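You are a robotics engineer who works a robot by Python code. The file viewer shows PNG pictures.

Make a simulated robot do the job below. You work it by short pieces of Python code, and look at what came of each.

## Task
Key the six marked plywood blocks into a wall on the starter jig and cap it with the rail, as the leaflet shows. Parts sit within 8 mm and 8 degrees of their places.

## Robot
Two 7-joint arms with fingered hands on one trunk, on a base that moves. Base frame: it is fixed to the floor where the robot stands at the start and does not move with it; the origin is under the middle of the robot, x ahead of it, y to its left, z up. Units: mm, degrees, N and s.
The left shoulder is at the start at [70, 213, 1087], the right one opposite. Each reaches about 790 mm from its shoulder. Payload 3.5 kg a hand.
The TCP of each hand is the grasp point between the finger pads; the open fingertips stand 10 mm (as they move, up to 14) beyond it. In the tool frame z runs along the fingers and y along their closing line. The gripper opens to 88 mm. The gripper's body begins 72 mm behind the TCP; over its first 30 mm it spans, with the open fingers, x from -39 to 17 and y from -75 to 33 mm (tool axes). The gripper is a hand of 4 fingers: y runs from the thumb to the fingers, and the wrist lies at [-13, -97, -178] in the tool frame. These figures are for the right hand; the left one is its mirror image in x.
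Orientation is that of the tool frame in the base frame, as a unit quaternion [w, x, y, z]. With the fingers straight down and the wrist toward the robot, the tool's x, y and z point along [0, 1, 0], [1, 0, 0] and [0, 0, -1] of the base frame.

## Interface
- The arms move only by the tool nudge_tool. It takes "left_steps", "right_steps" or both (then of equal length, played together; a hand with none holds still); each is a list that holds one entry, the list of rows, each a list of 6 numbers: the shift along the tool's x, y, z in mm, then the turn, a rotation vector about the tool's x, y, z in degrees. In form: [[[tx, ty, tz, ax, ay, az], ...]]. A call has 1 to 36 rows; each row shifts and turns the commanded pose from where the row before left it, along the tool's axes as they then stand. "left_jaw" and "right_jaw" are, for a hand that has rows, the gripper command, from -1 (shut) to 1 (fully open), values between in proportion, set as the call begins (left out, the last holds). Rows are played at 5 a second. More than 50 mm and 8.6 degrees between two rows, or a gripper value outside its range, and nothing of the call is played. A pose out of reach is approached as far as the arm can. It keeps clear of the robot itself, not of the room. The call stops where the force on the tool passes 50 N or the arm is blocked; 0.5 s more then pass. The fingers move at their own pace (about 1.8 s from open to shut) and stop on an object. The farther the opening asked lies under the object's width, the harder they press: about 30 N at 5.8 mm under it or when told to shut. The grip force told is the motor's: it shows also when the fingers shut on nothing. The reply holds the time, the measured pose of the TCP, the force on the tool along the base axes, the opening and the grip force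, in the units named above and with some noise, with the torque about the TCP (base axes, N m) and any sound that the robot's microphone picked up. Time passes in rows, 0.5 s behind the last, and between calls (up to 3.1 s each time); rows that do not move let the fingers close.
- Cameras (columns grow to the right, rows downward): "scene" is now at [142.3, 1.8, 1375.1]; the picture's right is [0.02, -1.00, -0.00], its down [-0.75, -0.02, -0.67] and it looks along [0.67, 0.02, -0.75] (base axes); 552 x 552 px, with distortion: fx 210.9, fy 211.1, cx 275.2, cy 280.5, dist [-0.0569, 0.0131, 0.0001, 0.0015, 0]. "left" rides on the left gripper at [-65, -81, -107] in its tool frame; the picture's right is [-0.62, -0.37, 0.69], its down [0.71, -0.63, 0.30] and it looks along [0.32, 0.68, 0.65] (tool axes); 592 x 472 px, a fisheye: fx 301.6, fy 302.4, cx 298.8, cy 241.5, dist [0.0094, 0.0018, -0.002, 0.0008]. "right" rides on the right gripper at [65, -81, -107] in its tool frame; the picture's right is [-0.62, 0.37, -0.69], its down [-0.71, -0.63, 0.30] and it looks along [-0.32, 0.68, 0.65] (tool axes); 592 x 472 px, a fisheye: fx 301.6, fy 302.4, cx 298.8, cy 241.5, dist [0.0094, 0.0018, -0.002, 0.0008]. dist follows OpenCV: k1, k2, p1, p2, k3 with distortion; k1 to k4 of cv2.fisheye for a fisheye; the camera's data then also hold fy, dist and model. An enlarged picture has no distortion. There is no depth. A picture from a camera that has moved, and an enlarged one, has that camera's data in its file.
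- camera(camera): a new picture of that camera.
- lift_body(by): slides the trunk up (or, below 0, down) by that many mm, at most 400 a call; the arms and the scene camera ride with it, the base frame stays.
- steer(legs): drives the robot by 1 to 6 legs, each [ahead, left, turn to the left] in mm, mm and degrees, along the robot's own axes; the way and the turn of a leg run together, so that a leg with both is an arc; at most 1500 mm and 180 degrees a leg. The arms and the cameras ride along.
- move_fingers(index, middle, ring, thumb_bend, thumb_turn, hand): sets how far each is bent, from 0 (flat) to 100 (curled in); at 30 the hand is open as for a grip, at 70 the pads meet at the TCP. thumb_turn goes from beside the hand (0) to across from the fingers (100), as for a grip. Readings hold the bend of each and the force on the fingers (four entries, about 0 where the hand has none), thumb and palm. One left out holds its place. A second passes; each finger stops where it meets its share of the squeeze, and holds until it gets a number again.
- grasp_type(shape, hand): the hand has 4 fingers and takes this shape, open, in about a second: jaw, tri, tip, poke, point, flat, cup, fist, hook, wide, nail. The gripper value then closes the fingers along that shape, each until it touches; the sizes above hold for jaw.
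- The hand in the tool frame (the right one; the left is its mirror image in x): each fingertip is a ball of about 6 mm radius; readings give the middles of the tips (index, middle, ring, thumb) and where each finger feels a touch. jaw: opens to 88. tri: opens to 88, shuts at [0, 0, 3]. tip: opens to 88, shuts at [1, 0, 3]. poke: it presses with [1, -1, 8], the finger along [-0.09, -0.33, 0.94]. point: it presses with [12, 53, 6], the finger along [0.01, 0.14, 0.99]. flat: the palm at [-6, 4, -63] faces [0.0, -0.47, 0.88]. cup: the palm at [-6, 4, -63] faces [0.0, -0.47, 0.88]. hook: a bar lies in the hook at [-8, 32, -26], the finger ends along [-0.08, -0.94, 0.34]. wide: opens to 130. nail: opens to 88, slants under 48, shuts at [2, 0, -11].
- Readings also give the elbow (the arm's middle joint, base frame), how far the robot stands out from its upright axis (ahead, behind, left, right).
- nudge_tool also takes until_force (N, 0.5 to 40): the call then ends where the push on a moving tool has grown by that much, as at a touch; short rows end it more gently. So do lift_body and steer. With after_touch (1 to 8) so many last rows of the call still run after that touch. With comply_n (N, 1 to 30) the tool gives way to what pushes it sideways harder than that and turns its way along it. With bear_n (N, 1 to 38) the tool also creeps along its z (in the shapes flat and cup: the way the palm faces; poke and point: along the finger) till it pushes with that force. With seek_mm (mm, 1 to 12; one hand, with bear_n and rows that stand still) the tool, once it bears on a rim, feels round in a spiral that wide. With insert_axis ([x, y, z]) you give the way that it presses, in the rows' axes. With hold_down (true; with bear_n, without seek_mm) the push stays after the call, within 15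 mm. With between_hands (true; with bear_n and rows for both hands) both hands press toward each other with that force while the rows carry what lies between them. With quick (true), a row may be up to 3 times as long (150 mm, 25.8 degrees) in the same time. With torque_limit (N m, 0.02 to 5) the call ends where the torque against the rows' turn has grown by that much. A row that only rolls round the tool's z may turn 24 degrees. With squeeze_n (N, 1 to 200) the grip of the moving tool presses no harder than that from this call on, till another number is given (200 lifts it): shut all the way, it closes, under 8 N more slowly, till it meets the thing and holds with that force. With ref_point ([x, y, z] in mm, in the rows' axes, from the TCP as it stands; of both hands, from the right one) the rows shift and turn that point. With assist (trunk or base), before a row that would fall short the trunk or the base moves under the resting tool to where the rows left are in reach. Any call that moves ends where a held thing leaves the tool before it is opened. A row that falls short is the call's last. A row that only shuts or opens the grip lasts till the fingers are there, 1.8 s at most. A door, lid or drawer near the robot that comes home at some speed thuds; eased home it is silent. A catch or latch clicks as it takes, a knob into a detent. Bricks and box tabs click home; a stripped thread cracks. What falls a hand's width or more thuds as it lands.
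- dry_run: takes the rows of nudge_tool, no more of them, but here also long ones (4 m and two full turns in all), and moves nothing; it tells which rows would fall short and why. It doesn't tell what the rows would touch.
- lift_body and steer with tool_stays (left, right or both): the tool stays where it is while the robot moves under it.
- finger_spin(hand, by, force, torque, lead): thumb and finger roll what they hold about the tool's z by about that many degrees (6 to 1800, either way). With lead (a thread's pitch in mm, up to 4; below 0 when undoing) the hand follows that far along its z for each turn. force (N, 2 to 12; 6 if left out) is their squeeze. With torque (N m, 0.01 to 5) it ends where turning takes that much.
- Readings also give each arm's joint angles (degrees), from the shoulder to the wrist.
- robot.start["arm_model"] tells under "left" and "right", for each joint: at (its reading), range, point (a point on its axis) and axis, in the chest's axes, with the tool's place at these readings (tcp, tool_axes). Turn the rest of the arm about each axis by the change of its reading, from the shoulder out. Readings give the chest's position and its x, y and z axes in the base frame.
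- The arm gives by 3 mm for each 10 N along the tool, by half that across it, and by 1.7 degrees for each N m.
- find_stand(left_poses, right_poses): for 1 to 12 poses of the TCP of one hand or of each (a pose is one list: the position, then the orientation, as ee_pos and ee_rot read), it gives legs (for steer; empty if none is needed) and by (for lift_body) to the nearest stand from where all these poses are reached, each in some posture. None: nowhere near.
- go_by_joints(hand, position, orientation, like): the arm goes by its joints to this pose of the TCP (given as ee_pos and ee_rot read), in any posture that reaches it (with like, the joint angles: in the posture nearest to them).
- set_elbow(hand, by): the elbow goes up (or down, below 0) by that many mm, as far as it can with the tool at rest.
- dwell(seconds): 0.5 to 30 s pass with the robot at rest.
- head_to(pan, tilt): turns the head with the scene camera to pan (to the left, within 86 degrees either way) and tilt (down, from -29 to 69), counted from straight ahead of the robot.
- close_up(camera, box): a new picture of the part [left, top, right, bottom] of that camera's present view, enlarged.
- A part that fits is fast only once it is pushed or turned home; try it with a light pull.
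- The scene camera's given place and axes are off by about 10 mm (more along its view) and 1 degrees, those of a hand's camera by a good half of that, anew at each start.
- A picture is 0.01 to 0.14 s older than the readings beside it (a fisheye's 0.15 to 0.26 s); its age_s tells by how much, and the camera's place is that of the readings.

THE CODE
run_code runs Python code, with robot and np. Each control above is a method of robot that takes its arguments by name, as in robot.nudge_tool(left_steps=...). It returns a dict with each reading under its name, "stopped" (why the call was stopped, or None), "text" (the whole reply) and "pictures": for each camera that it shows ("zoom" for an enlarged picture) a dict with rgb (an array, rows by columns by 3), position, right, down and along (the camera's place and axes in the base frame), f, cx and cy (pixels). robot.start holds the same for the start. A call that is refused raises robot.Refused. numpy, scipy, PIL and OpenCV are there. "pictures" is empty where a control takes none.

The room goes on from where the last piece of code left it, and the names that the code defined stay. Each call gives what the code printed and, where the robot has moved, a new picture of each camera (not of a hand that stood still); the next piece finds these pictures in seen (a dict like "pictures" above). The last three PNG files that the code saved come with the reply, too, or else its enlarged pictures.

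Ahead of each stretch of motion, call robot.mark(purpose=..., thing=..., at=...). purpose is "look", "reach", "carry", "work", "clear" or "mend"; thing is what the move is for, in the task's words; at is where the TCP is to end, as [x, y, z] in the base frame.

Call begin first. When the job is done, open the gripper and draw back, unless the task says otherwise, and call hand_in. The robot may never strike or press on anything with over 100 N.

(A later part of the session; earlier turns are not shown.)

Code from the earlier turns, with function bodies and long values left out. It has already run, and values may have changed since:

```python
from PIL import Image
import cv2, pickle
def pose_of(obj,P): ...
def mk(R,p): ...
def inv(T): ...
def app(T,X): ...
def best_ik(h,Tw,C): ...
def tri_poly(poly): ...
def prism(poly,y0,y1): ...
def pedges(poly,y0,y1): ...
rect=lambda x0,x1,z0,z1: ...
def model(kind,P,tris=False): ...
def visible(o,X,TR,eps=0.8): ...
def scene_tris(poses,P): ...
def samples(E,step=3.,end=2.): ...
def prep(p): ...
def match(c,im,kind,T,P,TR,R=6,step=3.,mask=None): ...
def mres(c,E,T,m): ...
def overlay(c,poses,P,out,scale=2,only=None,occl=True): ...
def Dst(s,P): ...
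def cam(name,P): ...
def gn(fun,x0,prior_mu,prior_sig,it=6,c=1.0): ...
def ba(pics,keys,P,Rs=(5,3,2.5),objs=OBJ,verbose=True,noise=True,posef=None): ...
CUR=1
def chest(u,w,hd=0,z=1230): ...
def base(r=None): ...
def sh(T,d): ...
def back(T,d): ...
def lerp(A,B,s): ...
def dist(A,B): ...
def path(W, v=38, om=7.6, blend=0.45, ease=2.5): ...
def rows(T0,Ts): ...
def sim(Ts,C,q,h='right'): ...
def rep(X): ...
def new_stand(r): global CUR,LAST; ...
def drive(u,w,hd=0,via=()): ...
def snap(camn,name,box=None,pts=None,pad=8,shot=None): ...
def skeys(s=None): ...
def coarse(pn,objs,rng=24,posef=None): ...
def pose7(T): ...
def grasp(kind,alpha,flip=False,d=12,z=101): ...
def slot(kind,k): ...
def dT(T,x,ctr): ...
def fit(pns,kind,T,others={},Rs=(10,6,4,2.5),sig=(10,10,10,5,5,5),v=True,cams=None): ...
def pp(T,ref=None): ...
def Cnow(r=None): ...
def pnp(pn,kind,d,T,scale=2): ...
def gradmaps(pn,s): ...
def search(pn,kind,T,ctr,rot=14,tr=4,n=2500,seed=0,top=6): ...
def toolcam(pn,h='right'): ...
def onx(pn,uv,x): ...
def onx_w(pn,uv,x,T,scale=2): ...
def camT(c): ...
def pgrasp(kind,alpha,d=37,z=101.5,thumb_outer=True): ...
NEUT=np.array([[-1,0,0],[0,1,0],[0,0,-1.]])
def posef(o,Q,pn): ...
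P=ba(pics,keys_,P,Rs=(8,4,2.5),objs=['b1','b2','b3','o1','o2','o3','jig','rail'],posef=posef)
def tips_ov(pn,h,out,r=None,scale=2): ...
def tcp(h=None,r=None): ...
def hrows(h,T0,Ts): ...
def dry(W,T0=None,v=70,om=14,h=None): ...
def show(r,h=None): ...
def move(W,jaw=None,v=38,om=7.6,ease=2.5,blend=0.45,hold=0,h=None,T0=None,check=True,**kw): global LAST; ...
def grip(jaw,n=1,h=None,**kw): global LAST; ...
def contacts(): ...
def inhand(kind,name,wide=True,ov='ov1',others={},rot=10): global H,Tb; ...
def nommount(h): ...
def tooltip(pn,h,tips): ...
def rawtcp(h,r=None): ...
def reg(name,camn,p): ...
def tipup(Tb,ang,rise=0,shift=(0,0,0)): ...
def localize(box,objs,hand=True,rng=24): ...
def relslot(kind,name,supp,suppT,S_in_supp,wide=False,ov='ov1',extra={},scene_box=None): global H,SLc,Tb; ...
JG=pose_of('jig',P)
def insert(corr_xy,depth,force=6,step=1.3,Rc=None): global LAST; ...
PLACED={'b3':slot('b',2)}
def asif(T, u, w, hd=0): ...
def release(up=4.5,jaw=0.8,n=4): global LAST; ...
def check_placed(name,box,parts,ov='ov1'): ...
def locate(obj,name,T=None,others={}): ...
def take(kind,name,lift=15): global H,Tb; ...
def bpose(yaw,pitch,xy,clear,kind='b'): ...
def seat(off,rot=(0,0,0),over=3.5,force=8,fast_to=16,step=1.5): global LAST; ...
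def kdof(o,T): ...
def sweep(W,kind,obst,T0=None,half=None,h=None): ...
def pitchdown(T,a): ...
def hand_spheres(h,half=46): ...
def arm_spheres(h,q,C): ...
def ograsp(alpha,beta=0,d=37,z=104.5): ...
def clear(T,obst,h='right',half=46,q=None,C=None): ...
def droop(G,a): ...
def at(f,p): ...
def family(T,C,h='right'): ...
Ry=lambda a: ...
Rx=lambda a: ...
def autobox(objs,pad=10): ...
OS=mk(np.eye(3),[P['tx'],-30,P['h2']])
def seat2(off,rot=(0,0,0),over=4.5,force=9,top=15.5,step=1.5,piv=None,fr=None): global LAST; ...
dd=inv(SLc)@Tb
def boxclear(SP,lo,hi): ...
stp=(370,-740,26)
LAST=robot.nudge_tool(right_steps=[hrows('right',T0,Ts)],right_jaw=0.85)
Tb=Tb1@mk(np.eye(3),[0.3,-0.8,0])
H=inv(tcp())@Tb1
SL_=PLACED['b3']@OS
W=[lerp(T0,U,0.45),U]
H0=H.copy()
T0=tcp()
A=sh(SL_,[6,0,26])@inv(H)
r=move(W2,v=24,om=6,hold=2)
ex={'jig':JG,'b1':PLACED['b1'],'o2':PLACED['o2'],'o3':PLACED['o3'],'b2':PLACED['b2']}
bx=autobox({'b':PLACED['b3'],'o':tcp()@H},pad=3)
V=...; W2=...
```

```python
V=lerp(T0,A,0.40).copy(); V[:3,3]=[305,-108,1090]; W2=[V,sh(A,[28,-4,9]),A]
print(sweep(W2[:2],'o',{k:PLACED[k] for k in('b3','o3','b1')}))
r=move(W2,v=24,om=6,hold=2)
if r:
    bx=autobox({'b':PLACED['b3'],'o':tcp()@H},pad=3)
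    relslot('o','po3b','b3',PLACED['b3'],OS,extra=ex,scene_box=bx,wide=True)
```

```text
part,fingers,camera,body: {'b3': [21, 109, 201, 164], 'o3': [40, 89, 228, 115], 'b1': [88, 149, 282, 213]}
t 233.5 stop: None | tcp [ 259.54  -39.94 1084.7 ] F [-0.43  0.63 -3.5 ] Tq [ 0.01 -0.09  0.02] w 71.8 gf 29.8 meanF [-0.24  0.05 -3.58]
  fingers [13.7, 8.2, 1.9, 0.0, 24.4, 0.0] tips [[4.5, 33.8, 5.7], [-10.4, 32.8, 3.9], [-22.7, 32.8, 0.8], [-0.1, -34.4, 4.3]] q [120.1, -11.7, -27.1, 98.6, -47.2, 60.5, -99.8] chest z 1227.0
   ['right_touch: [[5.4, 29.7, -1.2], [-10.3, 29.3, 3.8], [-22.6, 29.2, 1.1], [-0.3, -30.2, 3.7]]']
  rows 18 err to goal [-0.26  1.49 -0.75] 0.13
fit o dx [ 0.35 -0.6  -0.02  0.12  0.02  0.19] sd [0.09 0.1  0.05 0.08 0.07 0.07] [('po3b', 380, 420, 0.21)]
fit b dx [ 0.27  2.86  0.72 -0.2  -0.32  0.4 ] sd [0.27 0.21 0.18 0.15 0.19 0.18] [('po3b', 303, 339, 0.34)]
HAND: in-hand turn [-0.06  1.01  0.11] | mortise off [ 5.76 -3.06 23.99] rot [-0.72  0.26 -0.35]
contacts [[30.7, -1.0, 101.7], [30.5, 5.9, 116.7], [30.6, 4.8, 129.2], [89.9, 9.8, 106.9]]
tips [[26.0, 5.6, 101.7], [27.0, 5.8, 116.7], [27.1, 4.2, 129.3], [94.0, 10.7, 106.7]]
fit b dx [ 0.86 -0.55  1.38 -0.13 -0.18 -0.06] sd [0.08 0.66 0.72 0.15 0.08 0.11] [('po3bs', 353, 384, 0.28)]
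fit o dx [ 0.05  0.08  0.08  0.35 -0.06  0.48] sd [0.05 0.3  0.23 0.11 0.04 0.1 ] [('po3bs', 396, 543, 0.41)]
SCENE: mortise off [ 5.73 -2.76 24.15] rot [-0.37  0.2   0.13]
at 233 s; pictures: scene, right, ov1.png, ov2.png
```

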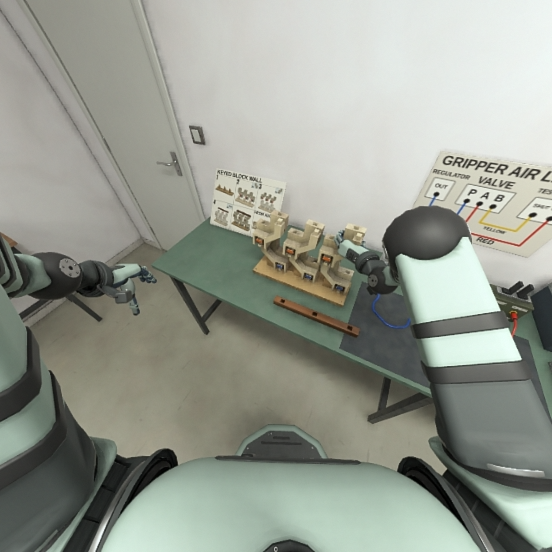

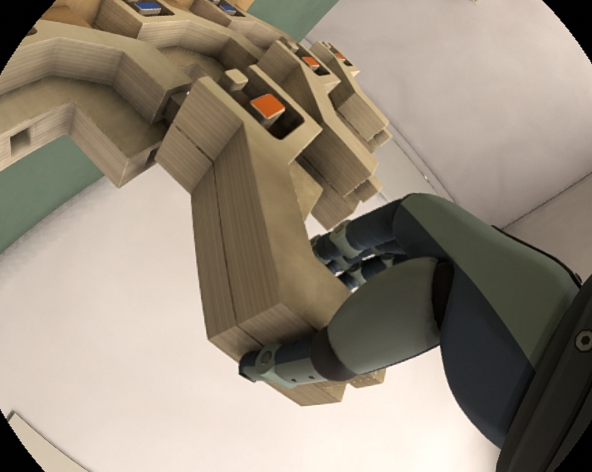

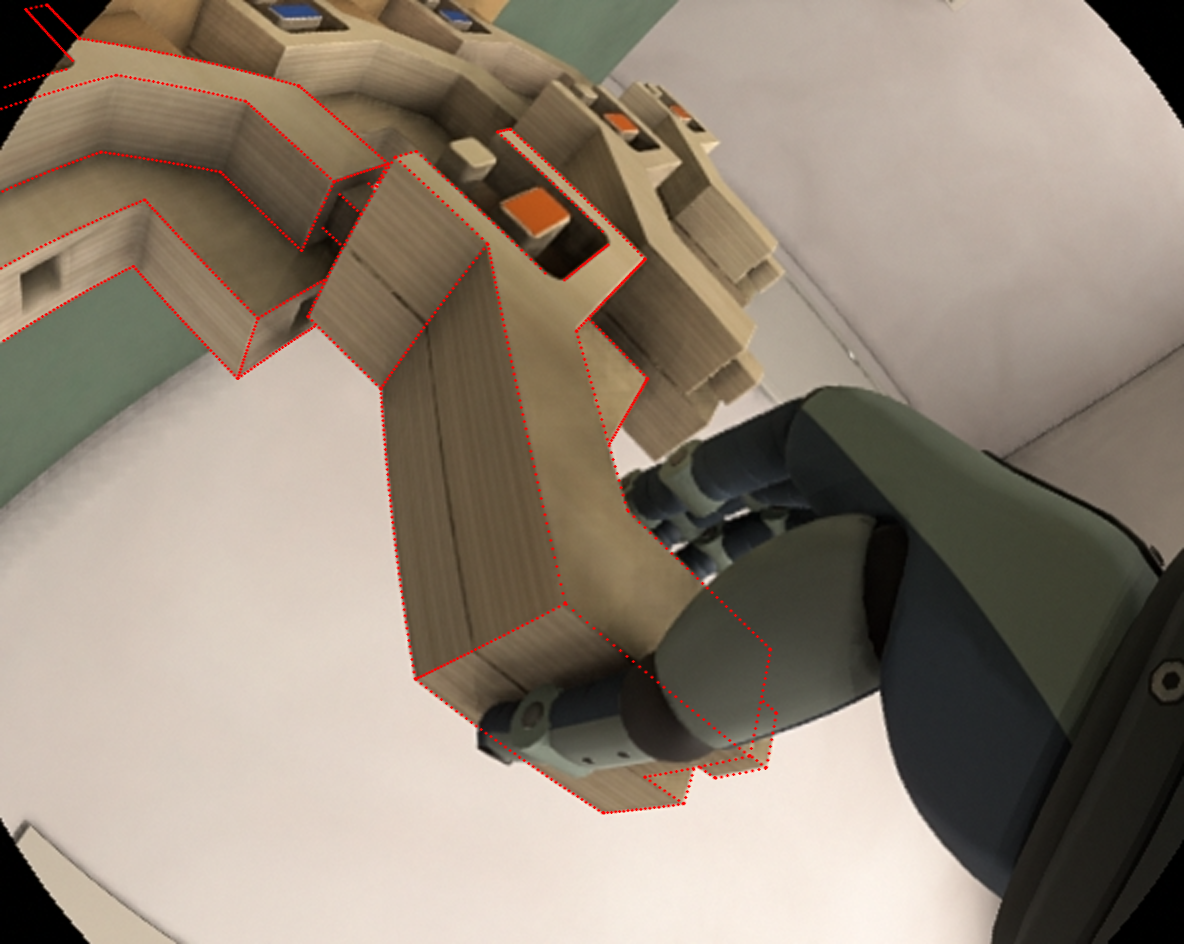

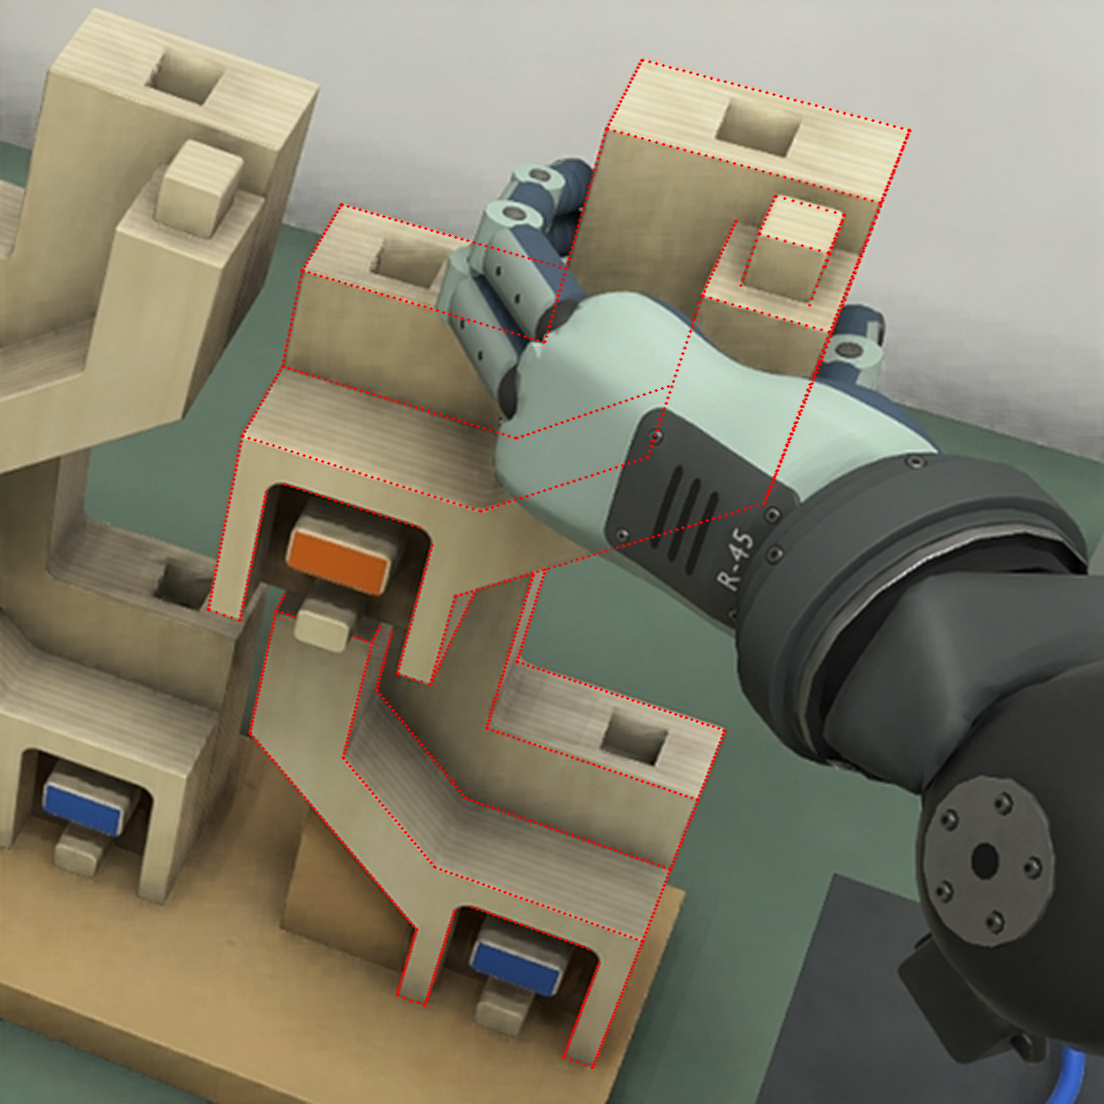

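```python
T0=tcp(); piv=app(Tb,[0,15,0])
Ts=[sh(dT(T0,np.r_[0,0,0,np.array([0.5,0.2,0.0])*f],piv),np.array([-6.1,2.6,-6.3])*f) for f in (0.35,0.75,1)]
LAST=robot.nudge_tool(right_steps=[hrows('right',T0,Ts)+[[0.]*6]*2],until_force=4); show(LAST)
relslot('o','po3c','b3',PLACED['b3'],OS,extra=ex,scene_box=None,ov=None)
d=inv(SLc)@Tb; mo=app(d,[0,15,0])-[0,15,0]
if abs(mo[0]+0.4)<1.5 and abs(mo[1]+0.6)<1.5 and mo[2]>15.5:
    robot.mark(purpose='work',thing='press the third orange block home on the right blue tenon',at=rep((SL_@inv(H))[:3,3]))
    seat2([mo[0]+0.4,mo[1]+0.6,mo[2]],rot=(0,0,0),top=15,over=4.0,force=8)
    relslot('o','po3d','b3',PLACED['b3'],OS,extra=ex,scene_box=bx)
```

```text
t 234.6 stop: None | tcp [ 255.58  -39.47 1079.9 ] F [-0.57  0.3  -2.8 ] Tq [-0.   -0.04  0.01] w 71.8 gf 30.5 meanF [ 0.09  0.51 -3.19]
  fingers [13.3, 8.3, 2.1, 0.0, 24.1, 0.0] tips [[4.7, 34.9, 6.5], [-10.4, 32.8, 3.9], [-22.7, 32.8, 0.8], [-0.1, -34.4, 4.3]] q [119.3, -11.5, -25.8, 97.6, -45.0, 61.0, -99.2] chest z 1227.0
   ['right_touch: [[5.2, 30.1, -0.6], [-9.5, 29.0, 4.1], [-22.9, 28.5, 0.7], [0.3, -31.2, 5.1]]']
fit o dx [ 0.02  0.1  -0.23  0.14 -0.23 -0.06] sd [0.09 0.1  0.06 0.09 0.08 0.07] [('po3c', 375, 420, 0.2)]
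fit b dx [ 1.57  2.79  1.66 -0.14 -0.33  0.32] sd [0.28 0.22 0.18 0.16 0.2  0.18] [('po3c', 282, 320, 0.32)]
HAND: in-hand turn [ 0.09 -0.12 -0.23] | mortise off [ 0.82 -1.11 18.11] rot [-0.17  0.09 -0.44]
contacts [[30.3, -0.4, 102.1], [30.8, 6.1, 116.1], [31.5, 4.5, 129.8], [90.8, 11.2, 106.2]]
tips [[24.9, 6.2, 101.7], [27.0, 5.7, 117.0], [27.2, 4.2, 129.6], [94.1, 10.7, 106.6]]
t 238.7 stop: stopped in row 18 (right hand): the force on the tool changed by as much as was asked; the commanded pose now lies on the row's line, as far along as the tool got | tcp [ 253.47  -39.05 1059.3 ] F [ 1.14 -0.09  1.4 ] Tq [-0.01  0.01 -0.02] w 71.7 gf 29.6 meanF [ 2.11 -0.51  4.35]
  fingers [13.0, 7.8, 1.8, 0.0, 24.0, 0.0] tips [[3.8, 34.4, 6.2], [-10.4, 32.8, 3.9], [-23.5, 33.8, 1.6], [-1.3, -33.8, 4.0]] q [116.2, -11.1, -25.2, 95.7, -44.0, 62.6, -99.0] chest z 1228.3
   ['right_touch: [[4.4, 30.1, -1.3], [-9.9, 28.8, 3.4], [-23.3, 28.6, 1.4], [-0.6, -31.4, 3.5]]', "stopped in row 18 (right hand): the force on the tool changed by as much as was asked; the commanded pose now lies on the row's line, as far along as the tool got"]
  moved [ -2.11   0.41 -20.6 ]
fit o dx [-0.04  0.18  0.72  0.19 -0.19 -0.01] sd [0.09 0.1  0.06 0.09 0.08 0.07] [('po3d', 372, 415, 0.21)]
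fit b dx [ 0.64  3.03  0.14 -0.27 -0.4   0.18] sd [0.2  0.19 0.15 0.16 0.16 0.17] [('po3d', 283, 304, 0.3)]
HAND: in-hand turn [ 0.03 -0.17 -0.2 ] | mortise off [-0.68 -0.84 -0.01] rot [ 0.04  0.25 -0.27]
contacts [[30.4, -1.2, 102.2], [31.2, 5.4, 115.8], [31.5, 5.2, 129.4], [91.2, 9.6, 106.3]]
tips [[25.5, 5.9, 101.9], [27.2, 5.6, 116.3], [26.3, 5.0, 129.5], [93.6, 10.4, 106.9]]
fit b dx [ 0.88 -0.18  1.29 -0.16 -0.28 -0.08] sd [0.09 0.74 0.83 0.17 0.09 0.14] [('po3ds', 292, 325, 0.26)]
fit o dx [-0.05  0.17  0.04  0.49 -0.05  0.62] sd [0.05 0.3  0.24 0.11 0.04 0.11] [('po3ds', 406, 542, 0.44)]
SCENE: mortise off [-0.87 -0.33  0.17] rot [0.53 0.19 0.36]
at 239 s; pictures: scene, right, ov1.png, ov2.png
```

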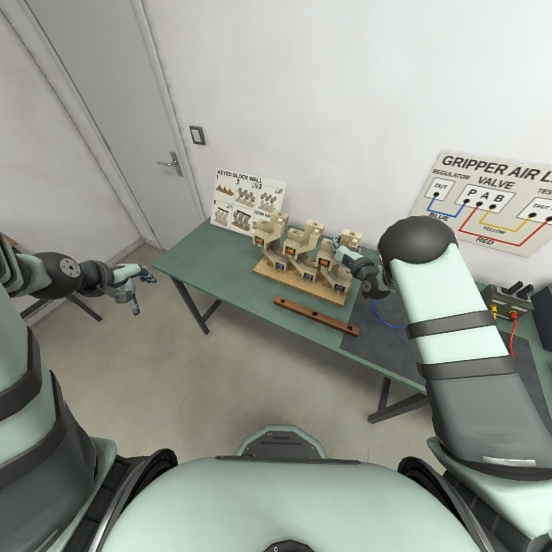

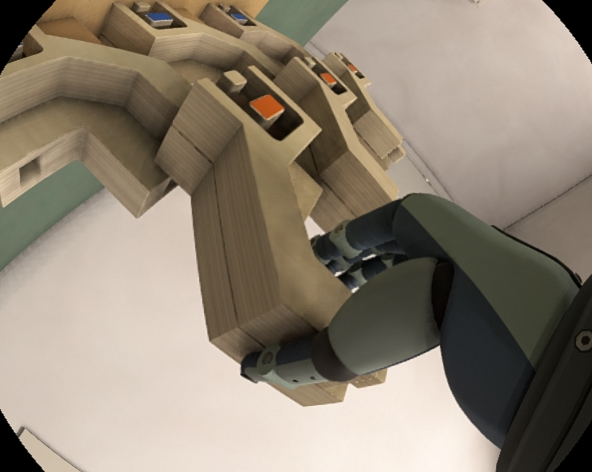

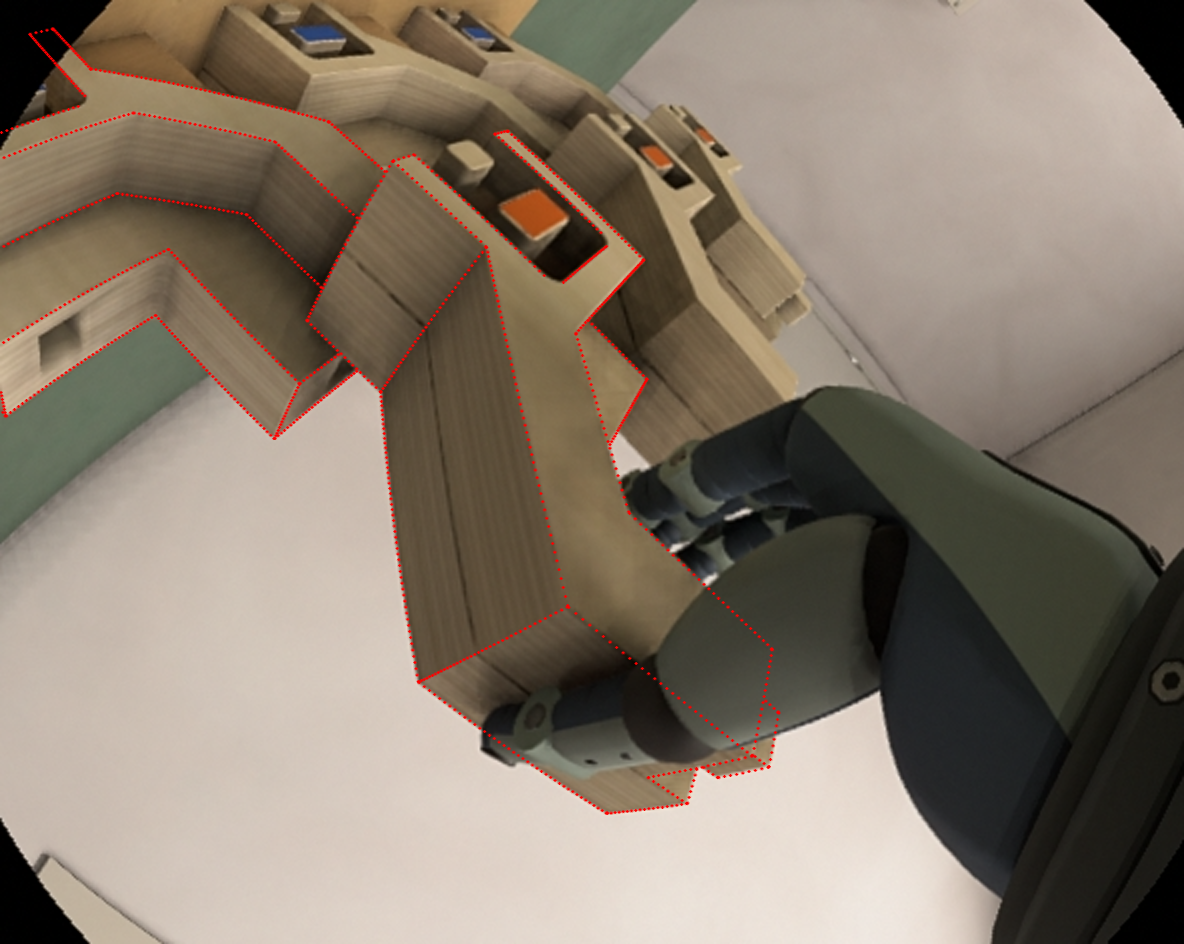

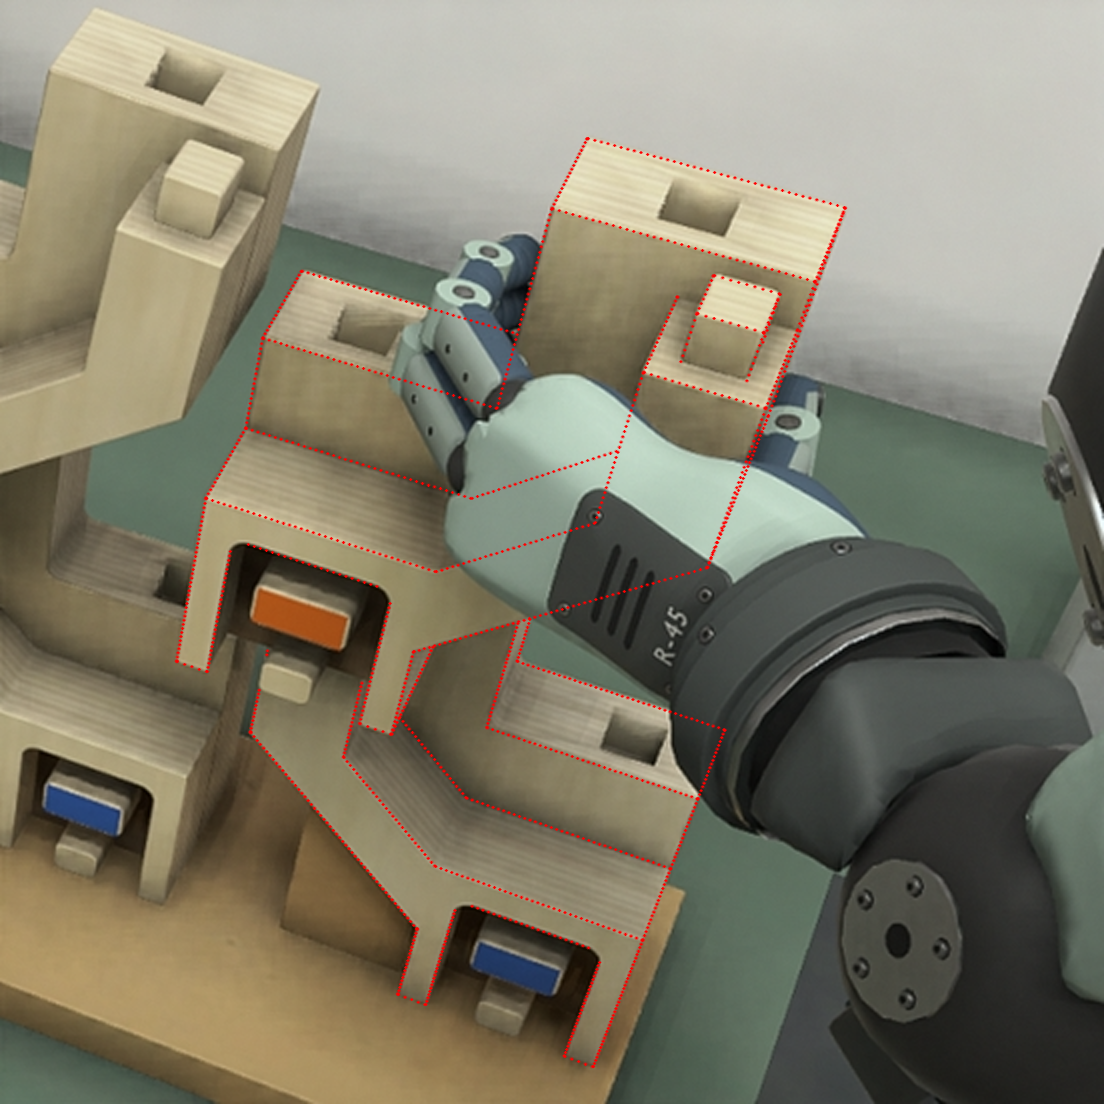

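```python
robot.mark(purpose='clear',thing='third orange block',at=rep(back(tcp(),100)[:3,3]))
T0=tcp(); Ts=[sh(T0,[0.5,0,0.7]),sh(T0,[1,0,1.2])]+[sh(back(T0,b),[x,0,1.2]) for x,b in ((2.5,0),(4.5,1),(6.5,3),(8.5,6),(10,10))]
LAST=robot.nudge_tool(right_steps=[hrows('right',T0,Ts)],right_jaw=0.85); show(LAST)
H=inv(tcp())@Tb
relslot('o','po3e','b3',PLACED['b3'],OS,extra=ex,scene_box=bx,wide=True,ov=None)
PLACED['o1']=PLACED['b3']@OS@dd
TR0=pose_of('rail',P); print(pp(TR0)); E=model('r',P).reshape(-1,3); print(E.min(0),E.max(0))
GR=mk(NEUT,[0,0,E[:,2].max()-9+3.5]); RS=mk(np.eye(3),[P['pitch']+9.8,-60,slot('o',0)[2,3]+P['h2']-3.6])
for hd in (0,13,26):
    for w in (-620,-680,-740):
        print(hd,w,[(int(round(best_ik('right',TR0@GR,chest(u,w,hd,1228))[0])),int(round(best_ik('right',sh(RS,[0,0,25])@GR,chest(u,w,hd,1228))[0]))) for u in (0,80,160,240,365)])
```

```text
t 241.8 stop: None | tcp [ 264.58  -49.87 1061.4 ] F [-0.96 -0.28 -1.2 ] Tq [0.   0.   0.01] w 75.5 gf 0.1 meanF 
  fingers [0.3, 0.1, 0.0, 0.0, 0.0, 0.0] tips [[3.6, 35.7, 5.1], [-11.1, 37.5, 3.6], [-23.0, 39.0, 0.6], [-0.9, -38.8, 3.6]] q [116.3, -12.1, -28.4, 99.0, -50.9, 64.7, -103.0] chest z 1225.8
   ['right_touch: [[3.9, 33.4, 10.3], -, -, -]']
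fit o dx [ 1.3  -1.79 -0.21  0.58  0.08  0.31] sd [0.1  0.12 0.05 0.09 0.06 0.07] [('po3e', 397, 439, 0.21)]
fit b dx [ 0.03  2.15  0.83 -0.19 -0.22  0.08] sd [0.17 0.17 0.15 0.15 0.16 0.17] [('po3e', 332, 338, 0.32)]
HAND: in-hand turn [-0.21 -0.41  4.3 ] | mortise off [-0.65 -0.55  1.08] rot [ 0.01  4.38 -0.52]
contacts [[30.1, 0.1, 104.0]]
tips [[28.2, -5.2, 104.8], [25.3, -4.9, 119.4], [23.1, -6.5, 131.5], [101.9, 0.9, 114.7]]
fit b dx [ 0.84 -0.34  1.4  -0.16 -0.23 -0.1 ] sd [0.09 0.72 0.81 0.17 0.09 0.14] [('po3es', 291, 320, 0.28)]
fit o dx [ 0.23  0.01  0.16  0.46 -0.04  0.43] sd [0.06 0.31 0.24 0.12 0.04 0.12] [('po3es', 379, 495, 0.38)]
SCENE: mortise off [-0.52 -0.19  1.38] rot [ 0.45  4.34 -0.08]
p [ 222.   -186.72  800.33] rot [0.   0.   0.93]
[-169.02  -14.24    0.  ] [169.02  14.24  23.22]
0 -620 [(26, 24), (28, 31), (30, 21), (31, 7), (17, -196)]
0 -680 [(38, 30), (39, 26), (31, 15), (22, -22), (6, -238)]
0 -740 [(44, 25), (37, 18), (29, 4), (20, -89), (1, -225)]
13 -620 [(20, 12), (19, 20), (25, 28), (22, 21), (10, -45)]
13 -680 [(30, 18), (30, 25), (35, 28), (29, 17), (14, -105)]
13 -740 [(42, 28), (42, 30), (40, 23), (31, 10), (14, -64)]
26 -620 [(16, 12), (12, 6), (17, 16), (24, 25), (15, 13)]
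26 -680 [(25, 18), (22, 15), (25, 20), (33, 29), (22, 10)]
26 -740 [(35, 23), (33, 24), (36, 28), (41, 26), (26, 5)]
at 242 s; pictures: scene, right, ov2.png
```

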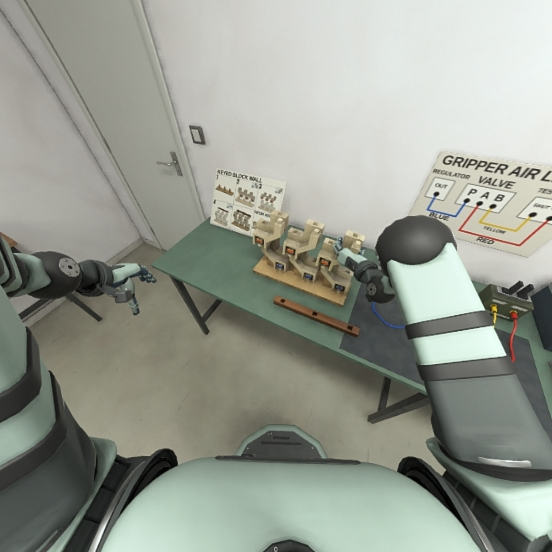

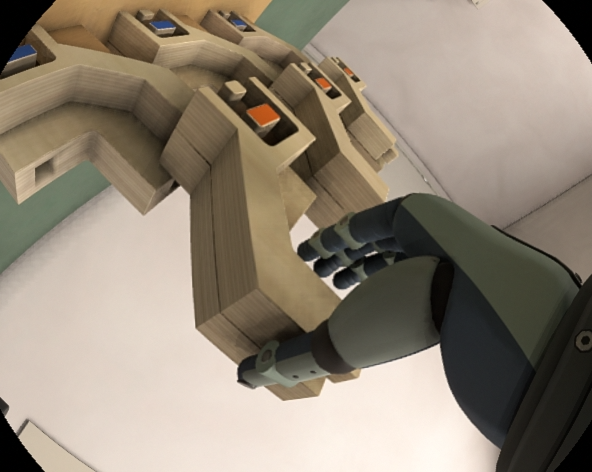

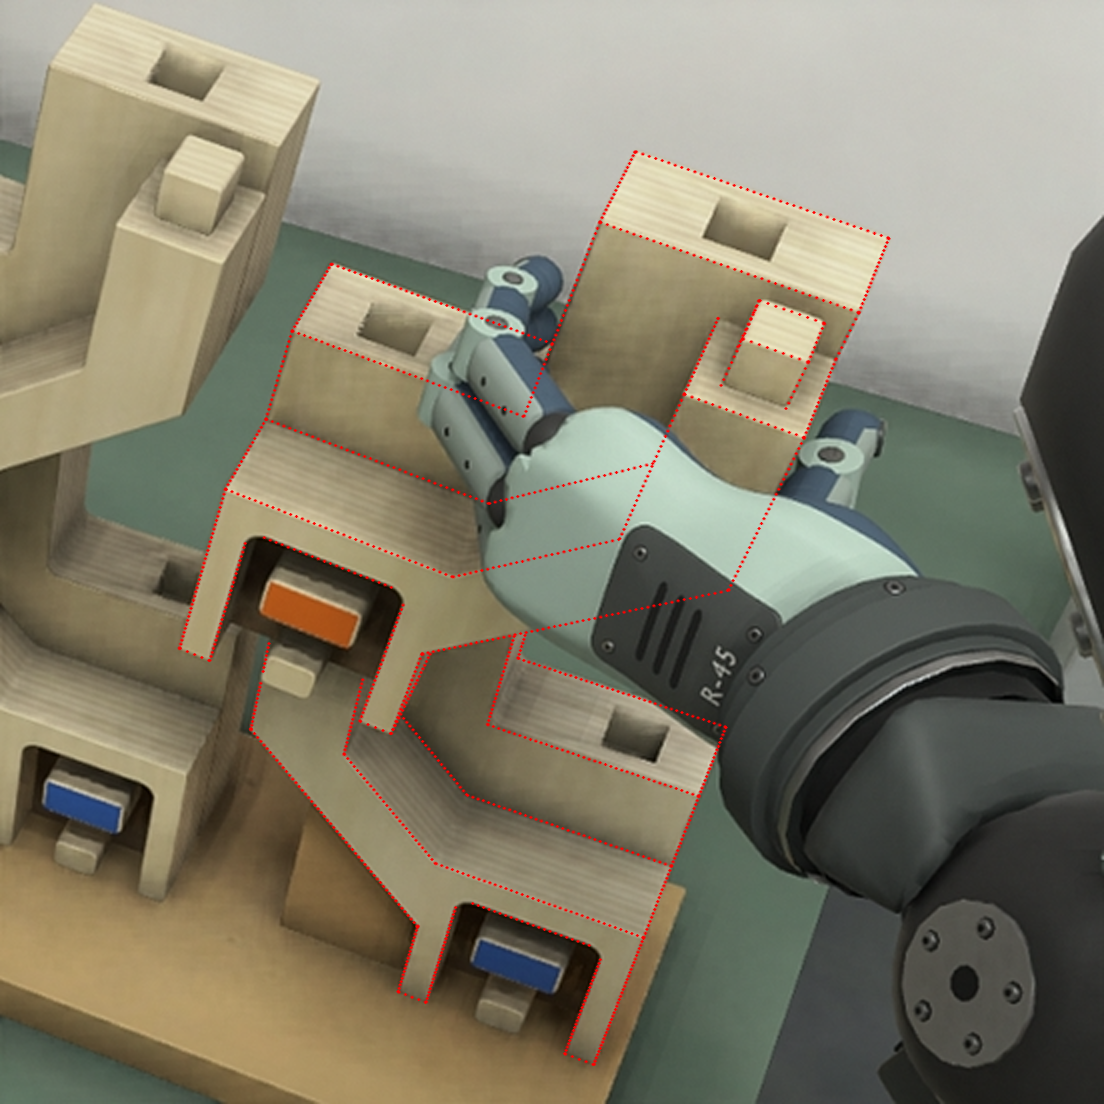

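```python
stR=(50,-650,0); TgR=TR0@GR; T1=tcp(); TRV=asif(back(TgR,75),*stR); print(TRV[:3,3],TgR[:3,3])
R1=pitchdown(sh(back(T1,90),[5,0,45]),24)
Wr=[pitchdown(sh(back(T1,45),[-2,0,12]),5),R1,sh(lerp(R1,TRV,0.55),[10,-15,25]),TRV]
obst={**PLACED,'rail':TR0}
print(sweep(Wr,None,obst,half=38))
Wp=[TgR,sh(TgR,[-20,0,200]),sh(RS,[15,-70,50])@GR,sh(RS,[0,0,25])@GR,RS@GR]
print(dry(Wr,v=36,om=7.6)); print(dry(Wr+[asif(T,*stR) for T in Wp],v=60,om=12))
q,wv=sim(path([T1]+Wr,v=25,om=6),Cnow(),LAST['right_joint angles']); print(q.round(),wv)
q,wv=sim(path([back(TgR,75)]+Wp,v=25,om=6),chest(*stR,z=1228),q); print(q.round(),wv)
```

```text
[ 315.46 -251.39  893.05] [ 222.   -186.72  818.05]
part,fingers,camera,body: {'b3': [999, 90, 178, 136], 'b1': [999, 151, 253, 202], 'b2': [999, 245, 363, 289], 'o2': [999, 196, 338, 221], 'o3': [999, 62, 212, 93], 'o1': [999, 3, 104, 25], 'rail': [999, 60, 173, 126]}
16 rows: every row is in reach
17 rows: every row is in reach
[121.  13.  18. 123.  20.  37.  -3.] [ 0.   0.  12.1]
[132.  13.  46.  92.  47.  -4. -11.] [ 0.   0.  16.4]
at 242 s; pictures: scene
```

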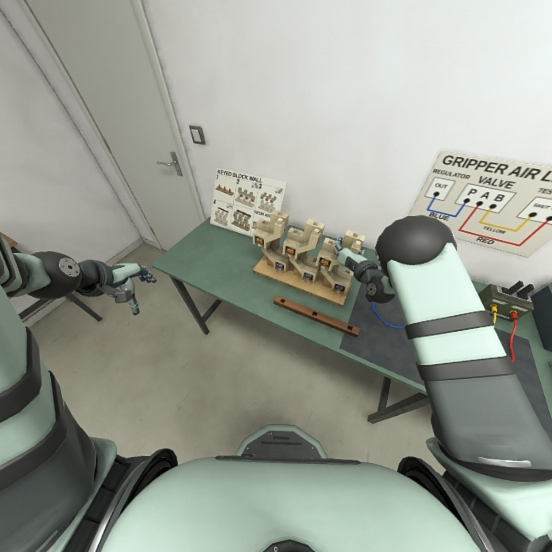

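```python
r=move(Wr,jaw=0.9,v=34,om=7.6)
if r and not r['stopped']:
    check_placed('ck5',autobox({'j':JG,'o':PLACED['o2'],'o_':PLACED['o1']},pad=3),['o2','o3','o1'],ov='ov1')
    robot.mark(purpose='reach',thing='the rail',at=rep(TgR[:3,3]))
    r=drive(*stR)
    bx=autobox({**{o:pose_of(o,P) for o in ('jig','rail')},'o1':PLACED['o1'],'o2':PLACED['o2']}); print(bx)
    localize(bx,['jig','rail'],hand=False)
    print(tcp()[:3,3])
    overlay(cam('cL%d'%CUR,P),{'jig':JG,**PLACED,'rail':pose_of('rail',P)},P,'ov2')
```

```text
t 245.7 stop: None | tcp [ 316.1  -250.99  891.8 ] F [-0.12  0.08  0.  ] Tq [-0.01 -0.02  0.01] w 83.5 gf 0.1 meanF 
  fingers [0.0, 0.1, 0.0, 0.0, 0.0, 0.0] tips [[5.8, 48.3, 2.8], [-10.4, 47.2, 3.3], [-23.9, 47.8, -0.2], [0.4, -47.4, 3.2]] q [123.3, -5.3, 2.9, 123.4, 3.5, 37.3, 6.7] chest z 1229.4
  rows 17 err to goal [ 0.64  0.4  -1.25] 0.33
fit o dx [-0.08 -0.77  1.15  0.3  -0.07 -0.11] sd [0.37 0.65 0.54 0.13 0.06 0.13] [('ck5', 528, 537, 0.27)]
o2 d [ 0.04 -0.24  1.12] rot [ 0.3  -0.07 -0.11]
fit o dx [-0.55 -0.15  0.6   0.15 -0.22 -0.05] sd [0.22 0.64 0.53 0.15 0.06 0.13] [('ck5', 521, 540, 0.21)]
o3 d [-0.22  0.11  0.45] rot [ 0.15 -0.22 -0.05]
fit o dx [-0.62 -0.9   1.06  0.38 -0.35  0.14] sd [0.09 0.65 0.53 0.17 0.07 0.17] [('ck5', 473, 495, 0.37)]
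o1 d [-0.11 -0.43  0.83] rot [ 0.38 -0.35  0.14]
[[163.4, 288.5, -26.2]] -> [  53.1  -647.21] hd 0.4506717744442881
t 248.6 stop: None | tcp [ 222.68 -185.16  893.6 ] F [-0.14 -0.33  0.  ] Tq [0.01 0.02 0.03] w 83.5 gf 0.1 meanF 
  fingers [0.0, 0.0, 0.0, 0.0, 0.0, 0.0] tips [[5.8, 48.3, 2.8], [-10.4, 47.2, 3.3], [-23.9, 47.8, -0.2], [0.4, -47.4, 3.2]] q [123.3, -5.3, 2.8, 123.4, 3.5, 37.4, 6.6] chest z 1227.6
[226, 234, 391, 355]
coarse 0.0 0.0 0
cL16 ['jig 0.23(515)', 'rail 0.13(209)']
[-0.19, -5.33, -0.15] [  52.3 -648.2]
[ 221.67 -186.08  893.6 ]
at 249 s; pictures: scene, right, left, ov1.png, ov2.png
```

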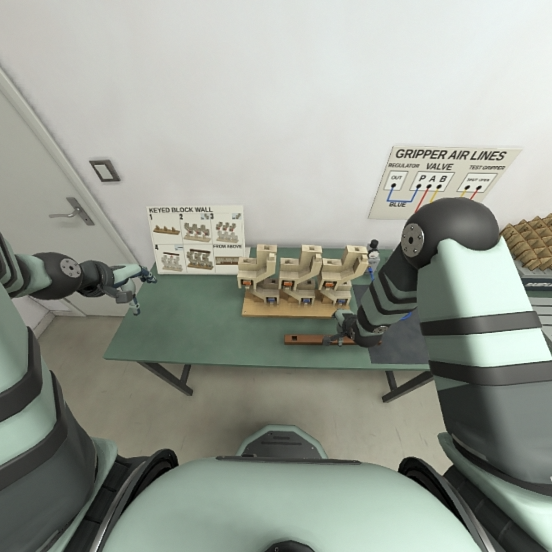

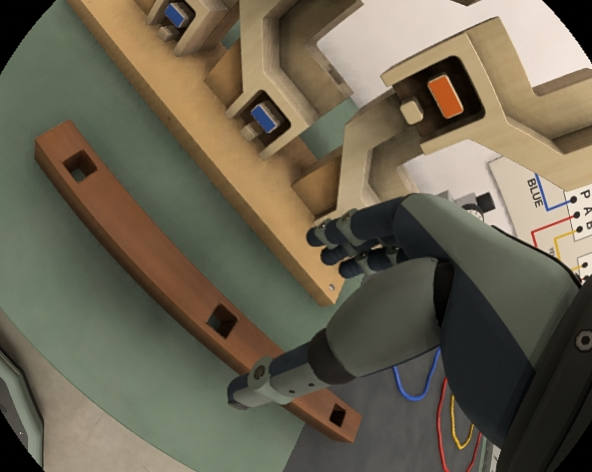

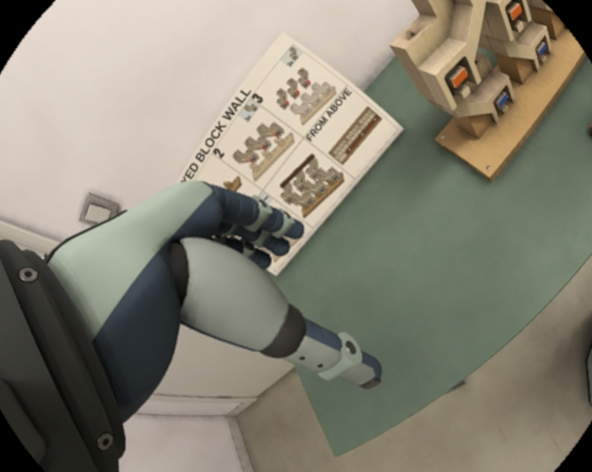

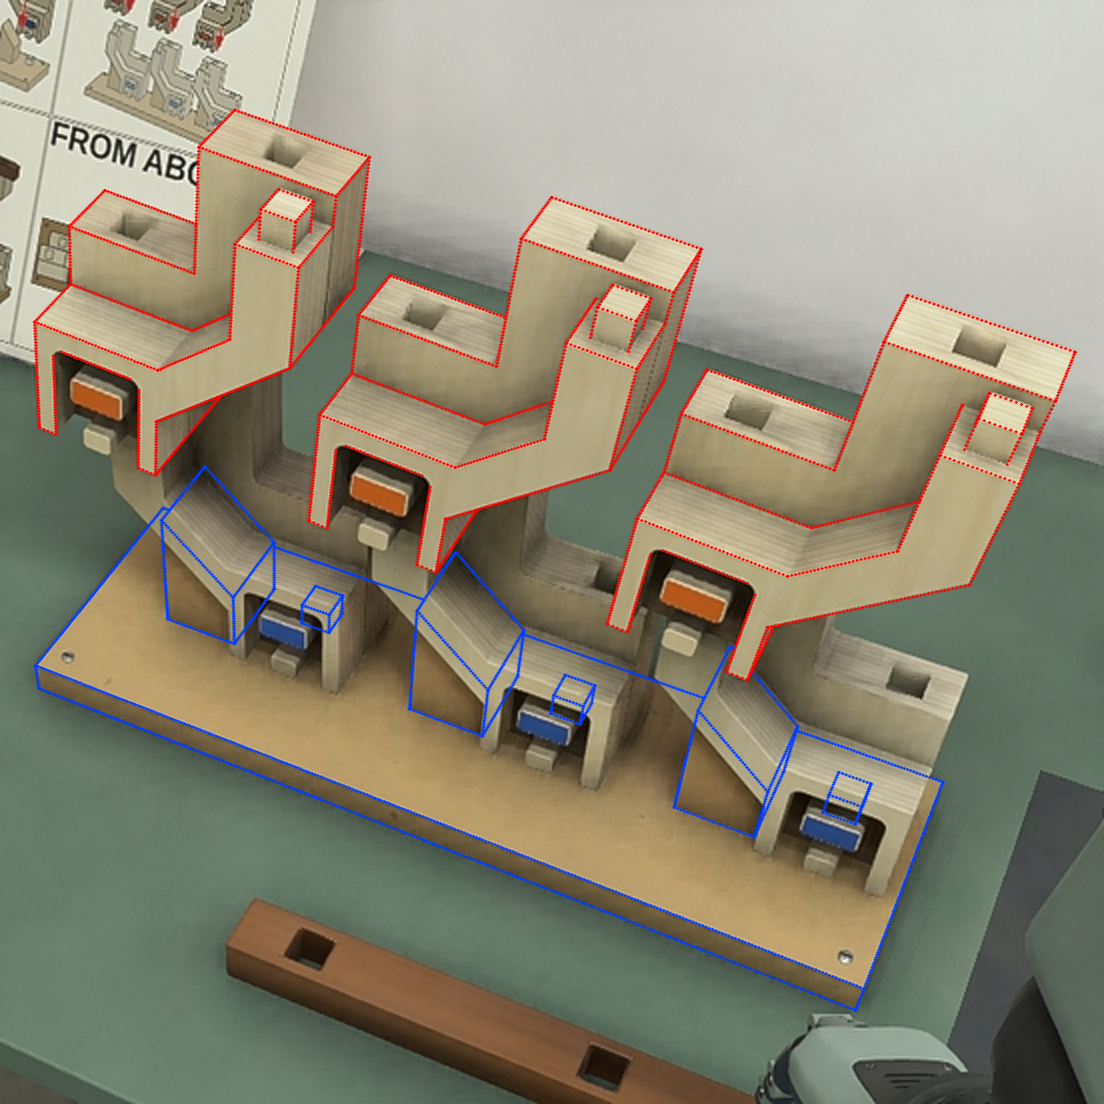

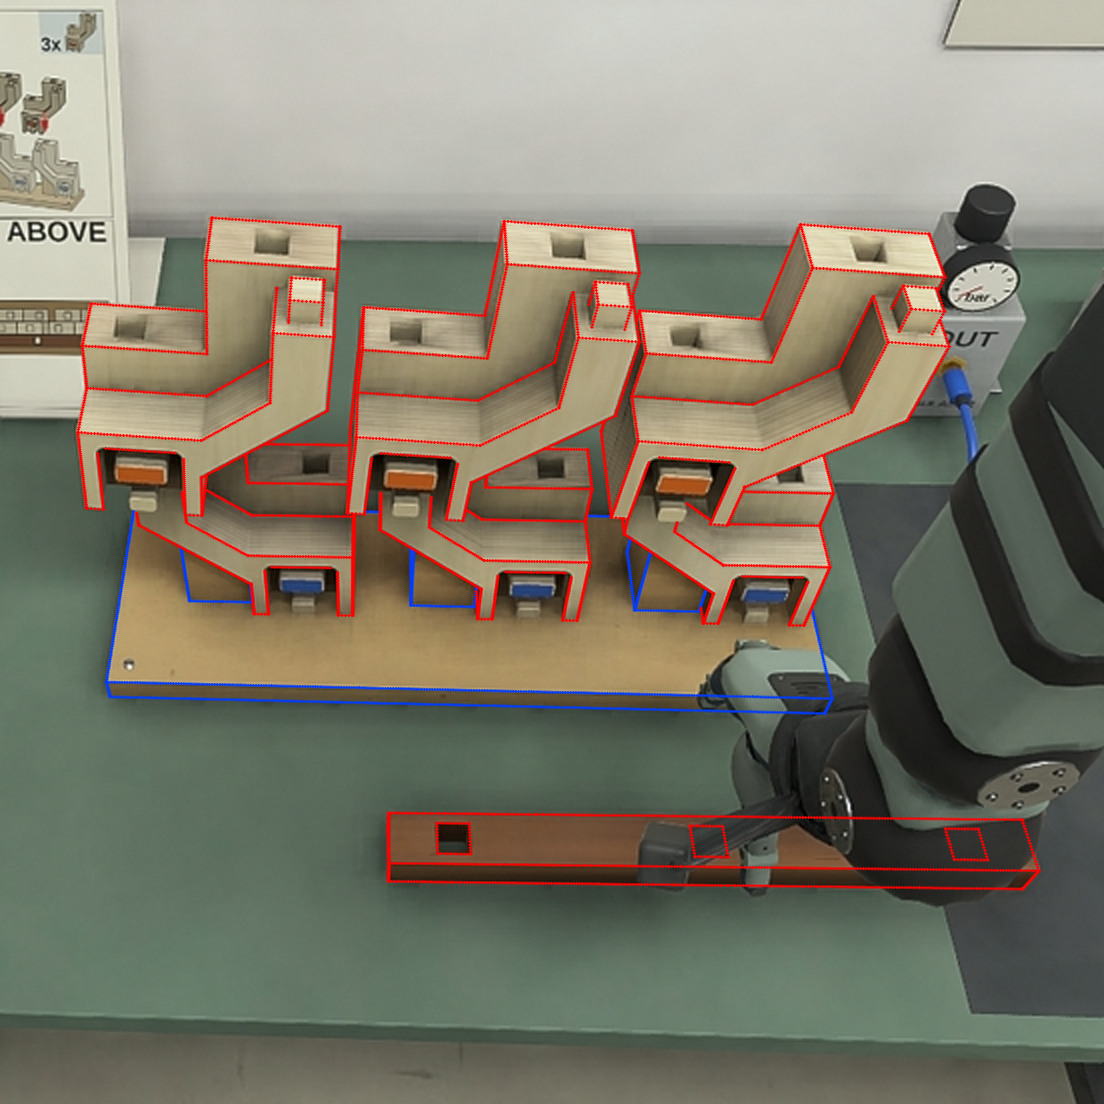

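```python
TEN=np.array([-P['tx'],-15,P['h2']])
def survey(name,box):
    snap('scene',name,box); Tj=fit([name],'j',JG,others=PLACED,Rs=(8,5,2.5),sig=(3,3,.3,.1,.1,.3),v=False); out={}
    for o,k in (('b2',0),('b1',1),('b3',2),('o2',0),('o3',1),('o1',2)):
        T=fit([name],o[0],Tj@inv(JG)@PLACED[o],others={kk:Tj@inv(JG)@v for kk,v in {'jig':JG,**PLACED}.items() if kk!=o},Rs=(6,4,2.5),sig=(3,3,.4,1,1,2),v=False); Tw=JG@inv(Tj)@T; out[o]=Tw
        print(o,pp(Tw,slot(o[0],k)),('tenon base %s top %s'%(app(Tw,TEN)-app(slot('o',k),TEN),app(Tw,TEN+[0,0,14])-app(slot('o',k),TEN+[0,0,14]))) if o[0]=='o' else '')
    return out
sv=survey('sv1',[230,236,376,322])
snap('right','hz1',[55,140,110,195]); a=cam('hz1',P)['rgb']; snap('right','hz2',[195,295,250,350]); b=cam('hz2',P)['rgb']
snap('scene','hz3',[284,330,304,350]); c_=cam('hz3',P)['rgb']
Image.fromarray(np.hstack([cv2.resize((255*(x/255.)**0.6).astype(np.uint8),(560,560),interpolation=cv2.INTER_CUBIC) for x in (a,b,c_)])).save('ov1.png')
```

```text
b2 d [-0.17 -0.18 -0.11] rot [-0.69  0.36  0.85] 
b1 d [ 0.54 -0.81  0.37] rot [-1.01 -0.42 -0.07] 
b3 d [ 0.14 -0.8   0.04] rot [-0.96 -0.11  0.03] 
o2 d [-0.85  0.25  1.81] rot [-0.05  4.22  0.14] tenon base [ 8.97  0.56 -4.17] top [10.    0.57 -4.21]
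o3 d [-0.24  0.25  1.53] rot [-0.04  3.79 -0.41] tenon base [ 8.45 -0.23 -3.8 ] top [ 9.38 -0.22 -3.83]
o1 d [-0.94 -0.17  1.68] rot [0.06 3.99 0.  ] tenon base [ 8.33 -0.31 -3.99] top [ 9.3  -0.33 -4.03]
at 249 s; pictures: ov1.png
```

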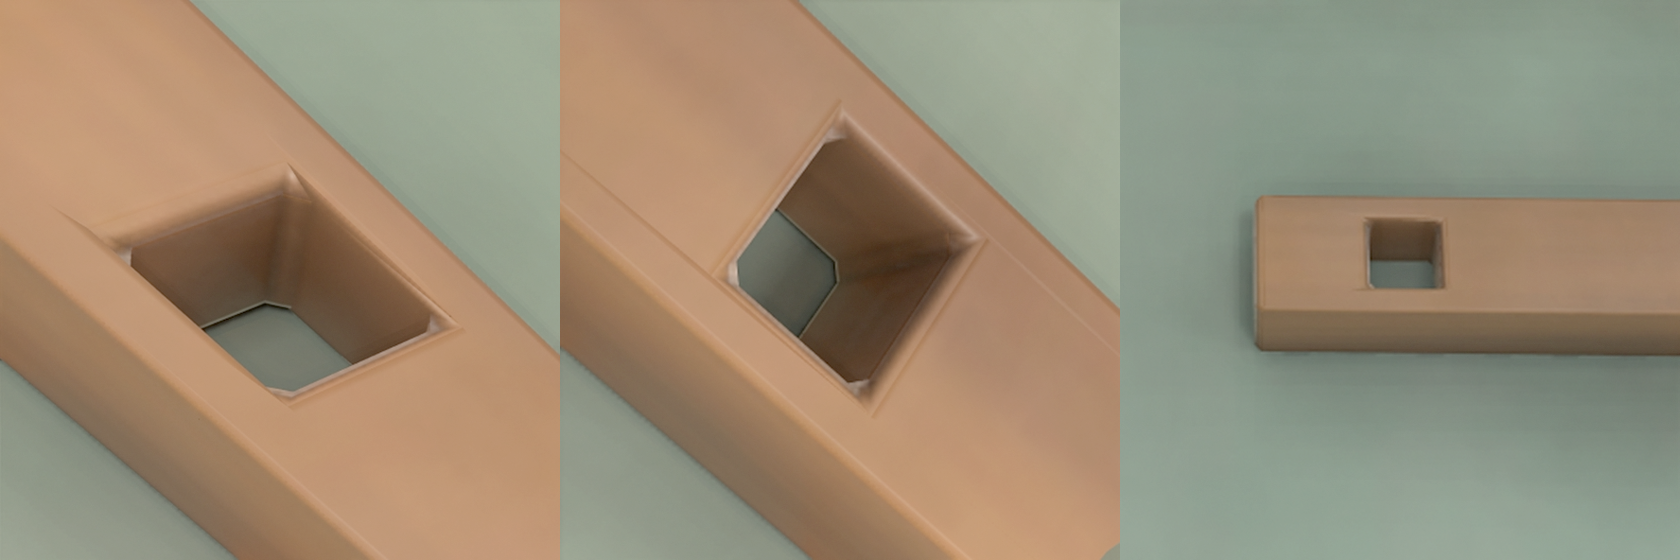

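```python
for o in ('o2','o3','o1'): PLACED[o]=sv[o]
r=move([back(TgR,34)],jaw=0.25,v=12,hold=2)
snap('right','pg_r'); Tr1=fit(['pg_r'],'r',TR0,others={},Rs=(12,8,5,3,2.5),sig=(5,5,3,.5,.5,2)); print(pp(Tr1,TR0))
Tg=Tr1@GR; print('goal in tool',app(inv(tcp()),Tg[:3,3]),dist(tcp(),Tg))
overlay(cam('pg_r',P),{'rail':Tr1},P,'ov1')
```

```text
t 250.2 stop: None | tcp [ 223.16 -188.54  852.2 ] F [-0.08 -0.12  0.1 ] Tq [-0.03  0.01 -0.04] w 54.2 gf 0.0 meanF [-0.02  0.01  0.07]
  fingers [0.0, 0.0, 0.1, 0.0, 0.1, 0.0] tips [[4.2, 32.7, 4.8], [-8.7, 33.8, 3.0], [-22.3, 34.6, -0.1], [0.5, -34.7, 1.8]] q [115.0, -5.4, 2.5, 118.6, 4.6, 40.8, 7.5] chest z 1227.6
  rows 8 err to goal [ 1.16 -1.83  0.15] 0.29
fit r dx [-1.03  1.51 -1.2  -0.04 -0.26 -0.05] sd [0.14 0.08 0.13 0.18 0.07 0.04] [('pg_r', 464, 517, 0.1)]
d [-0.96  1.5  -1.2 ] rot [-0.04 -0.26 -0.05]
goal in tool [ 2.29  3.29 35.35] (np.float64(35.57255349023413), np.float64(0.2051636910200446))
at 250 s; pictures: scene, right, ov1.png
```

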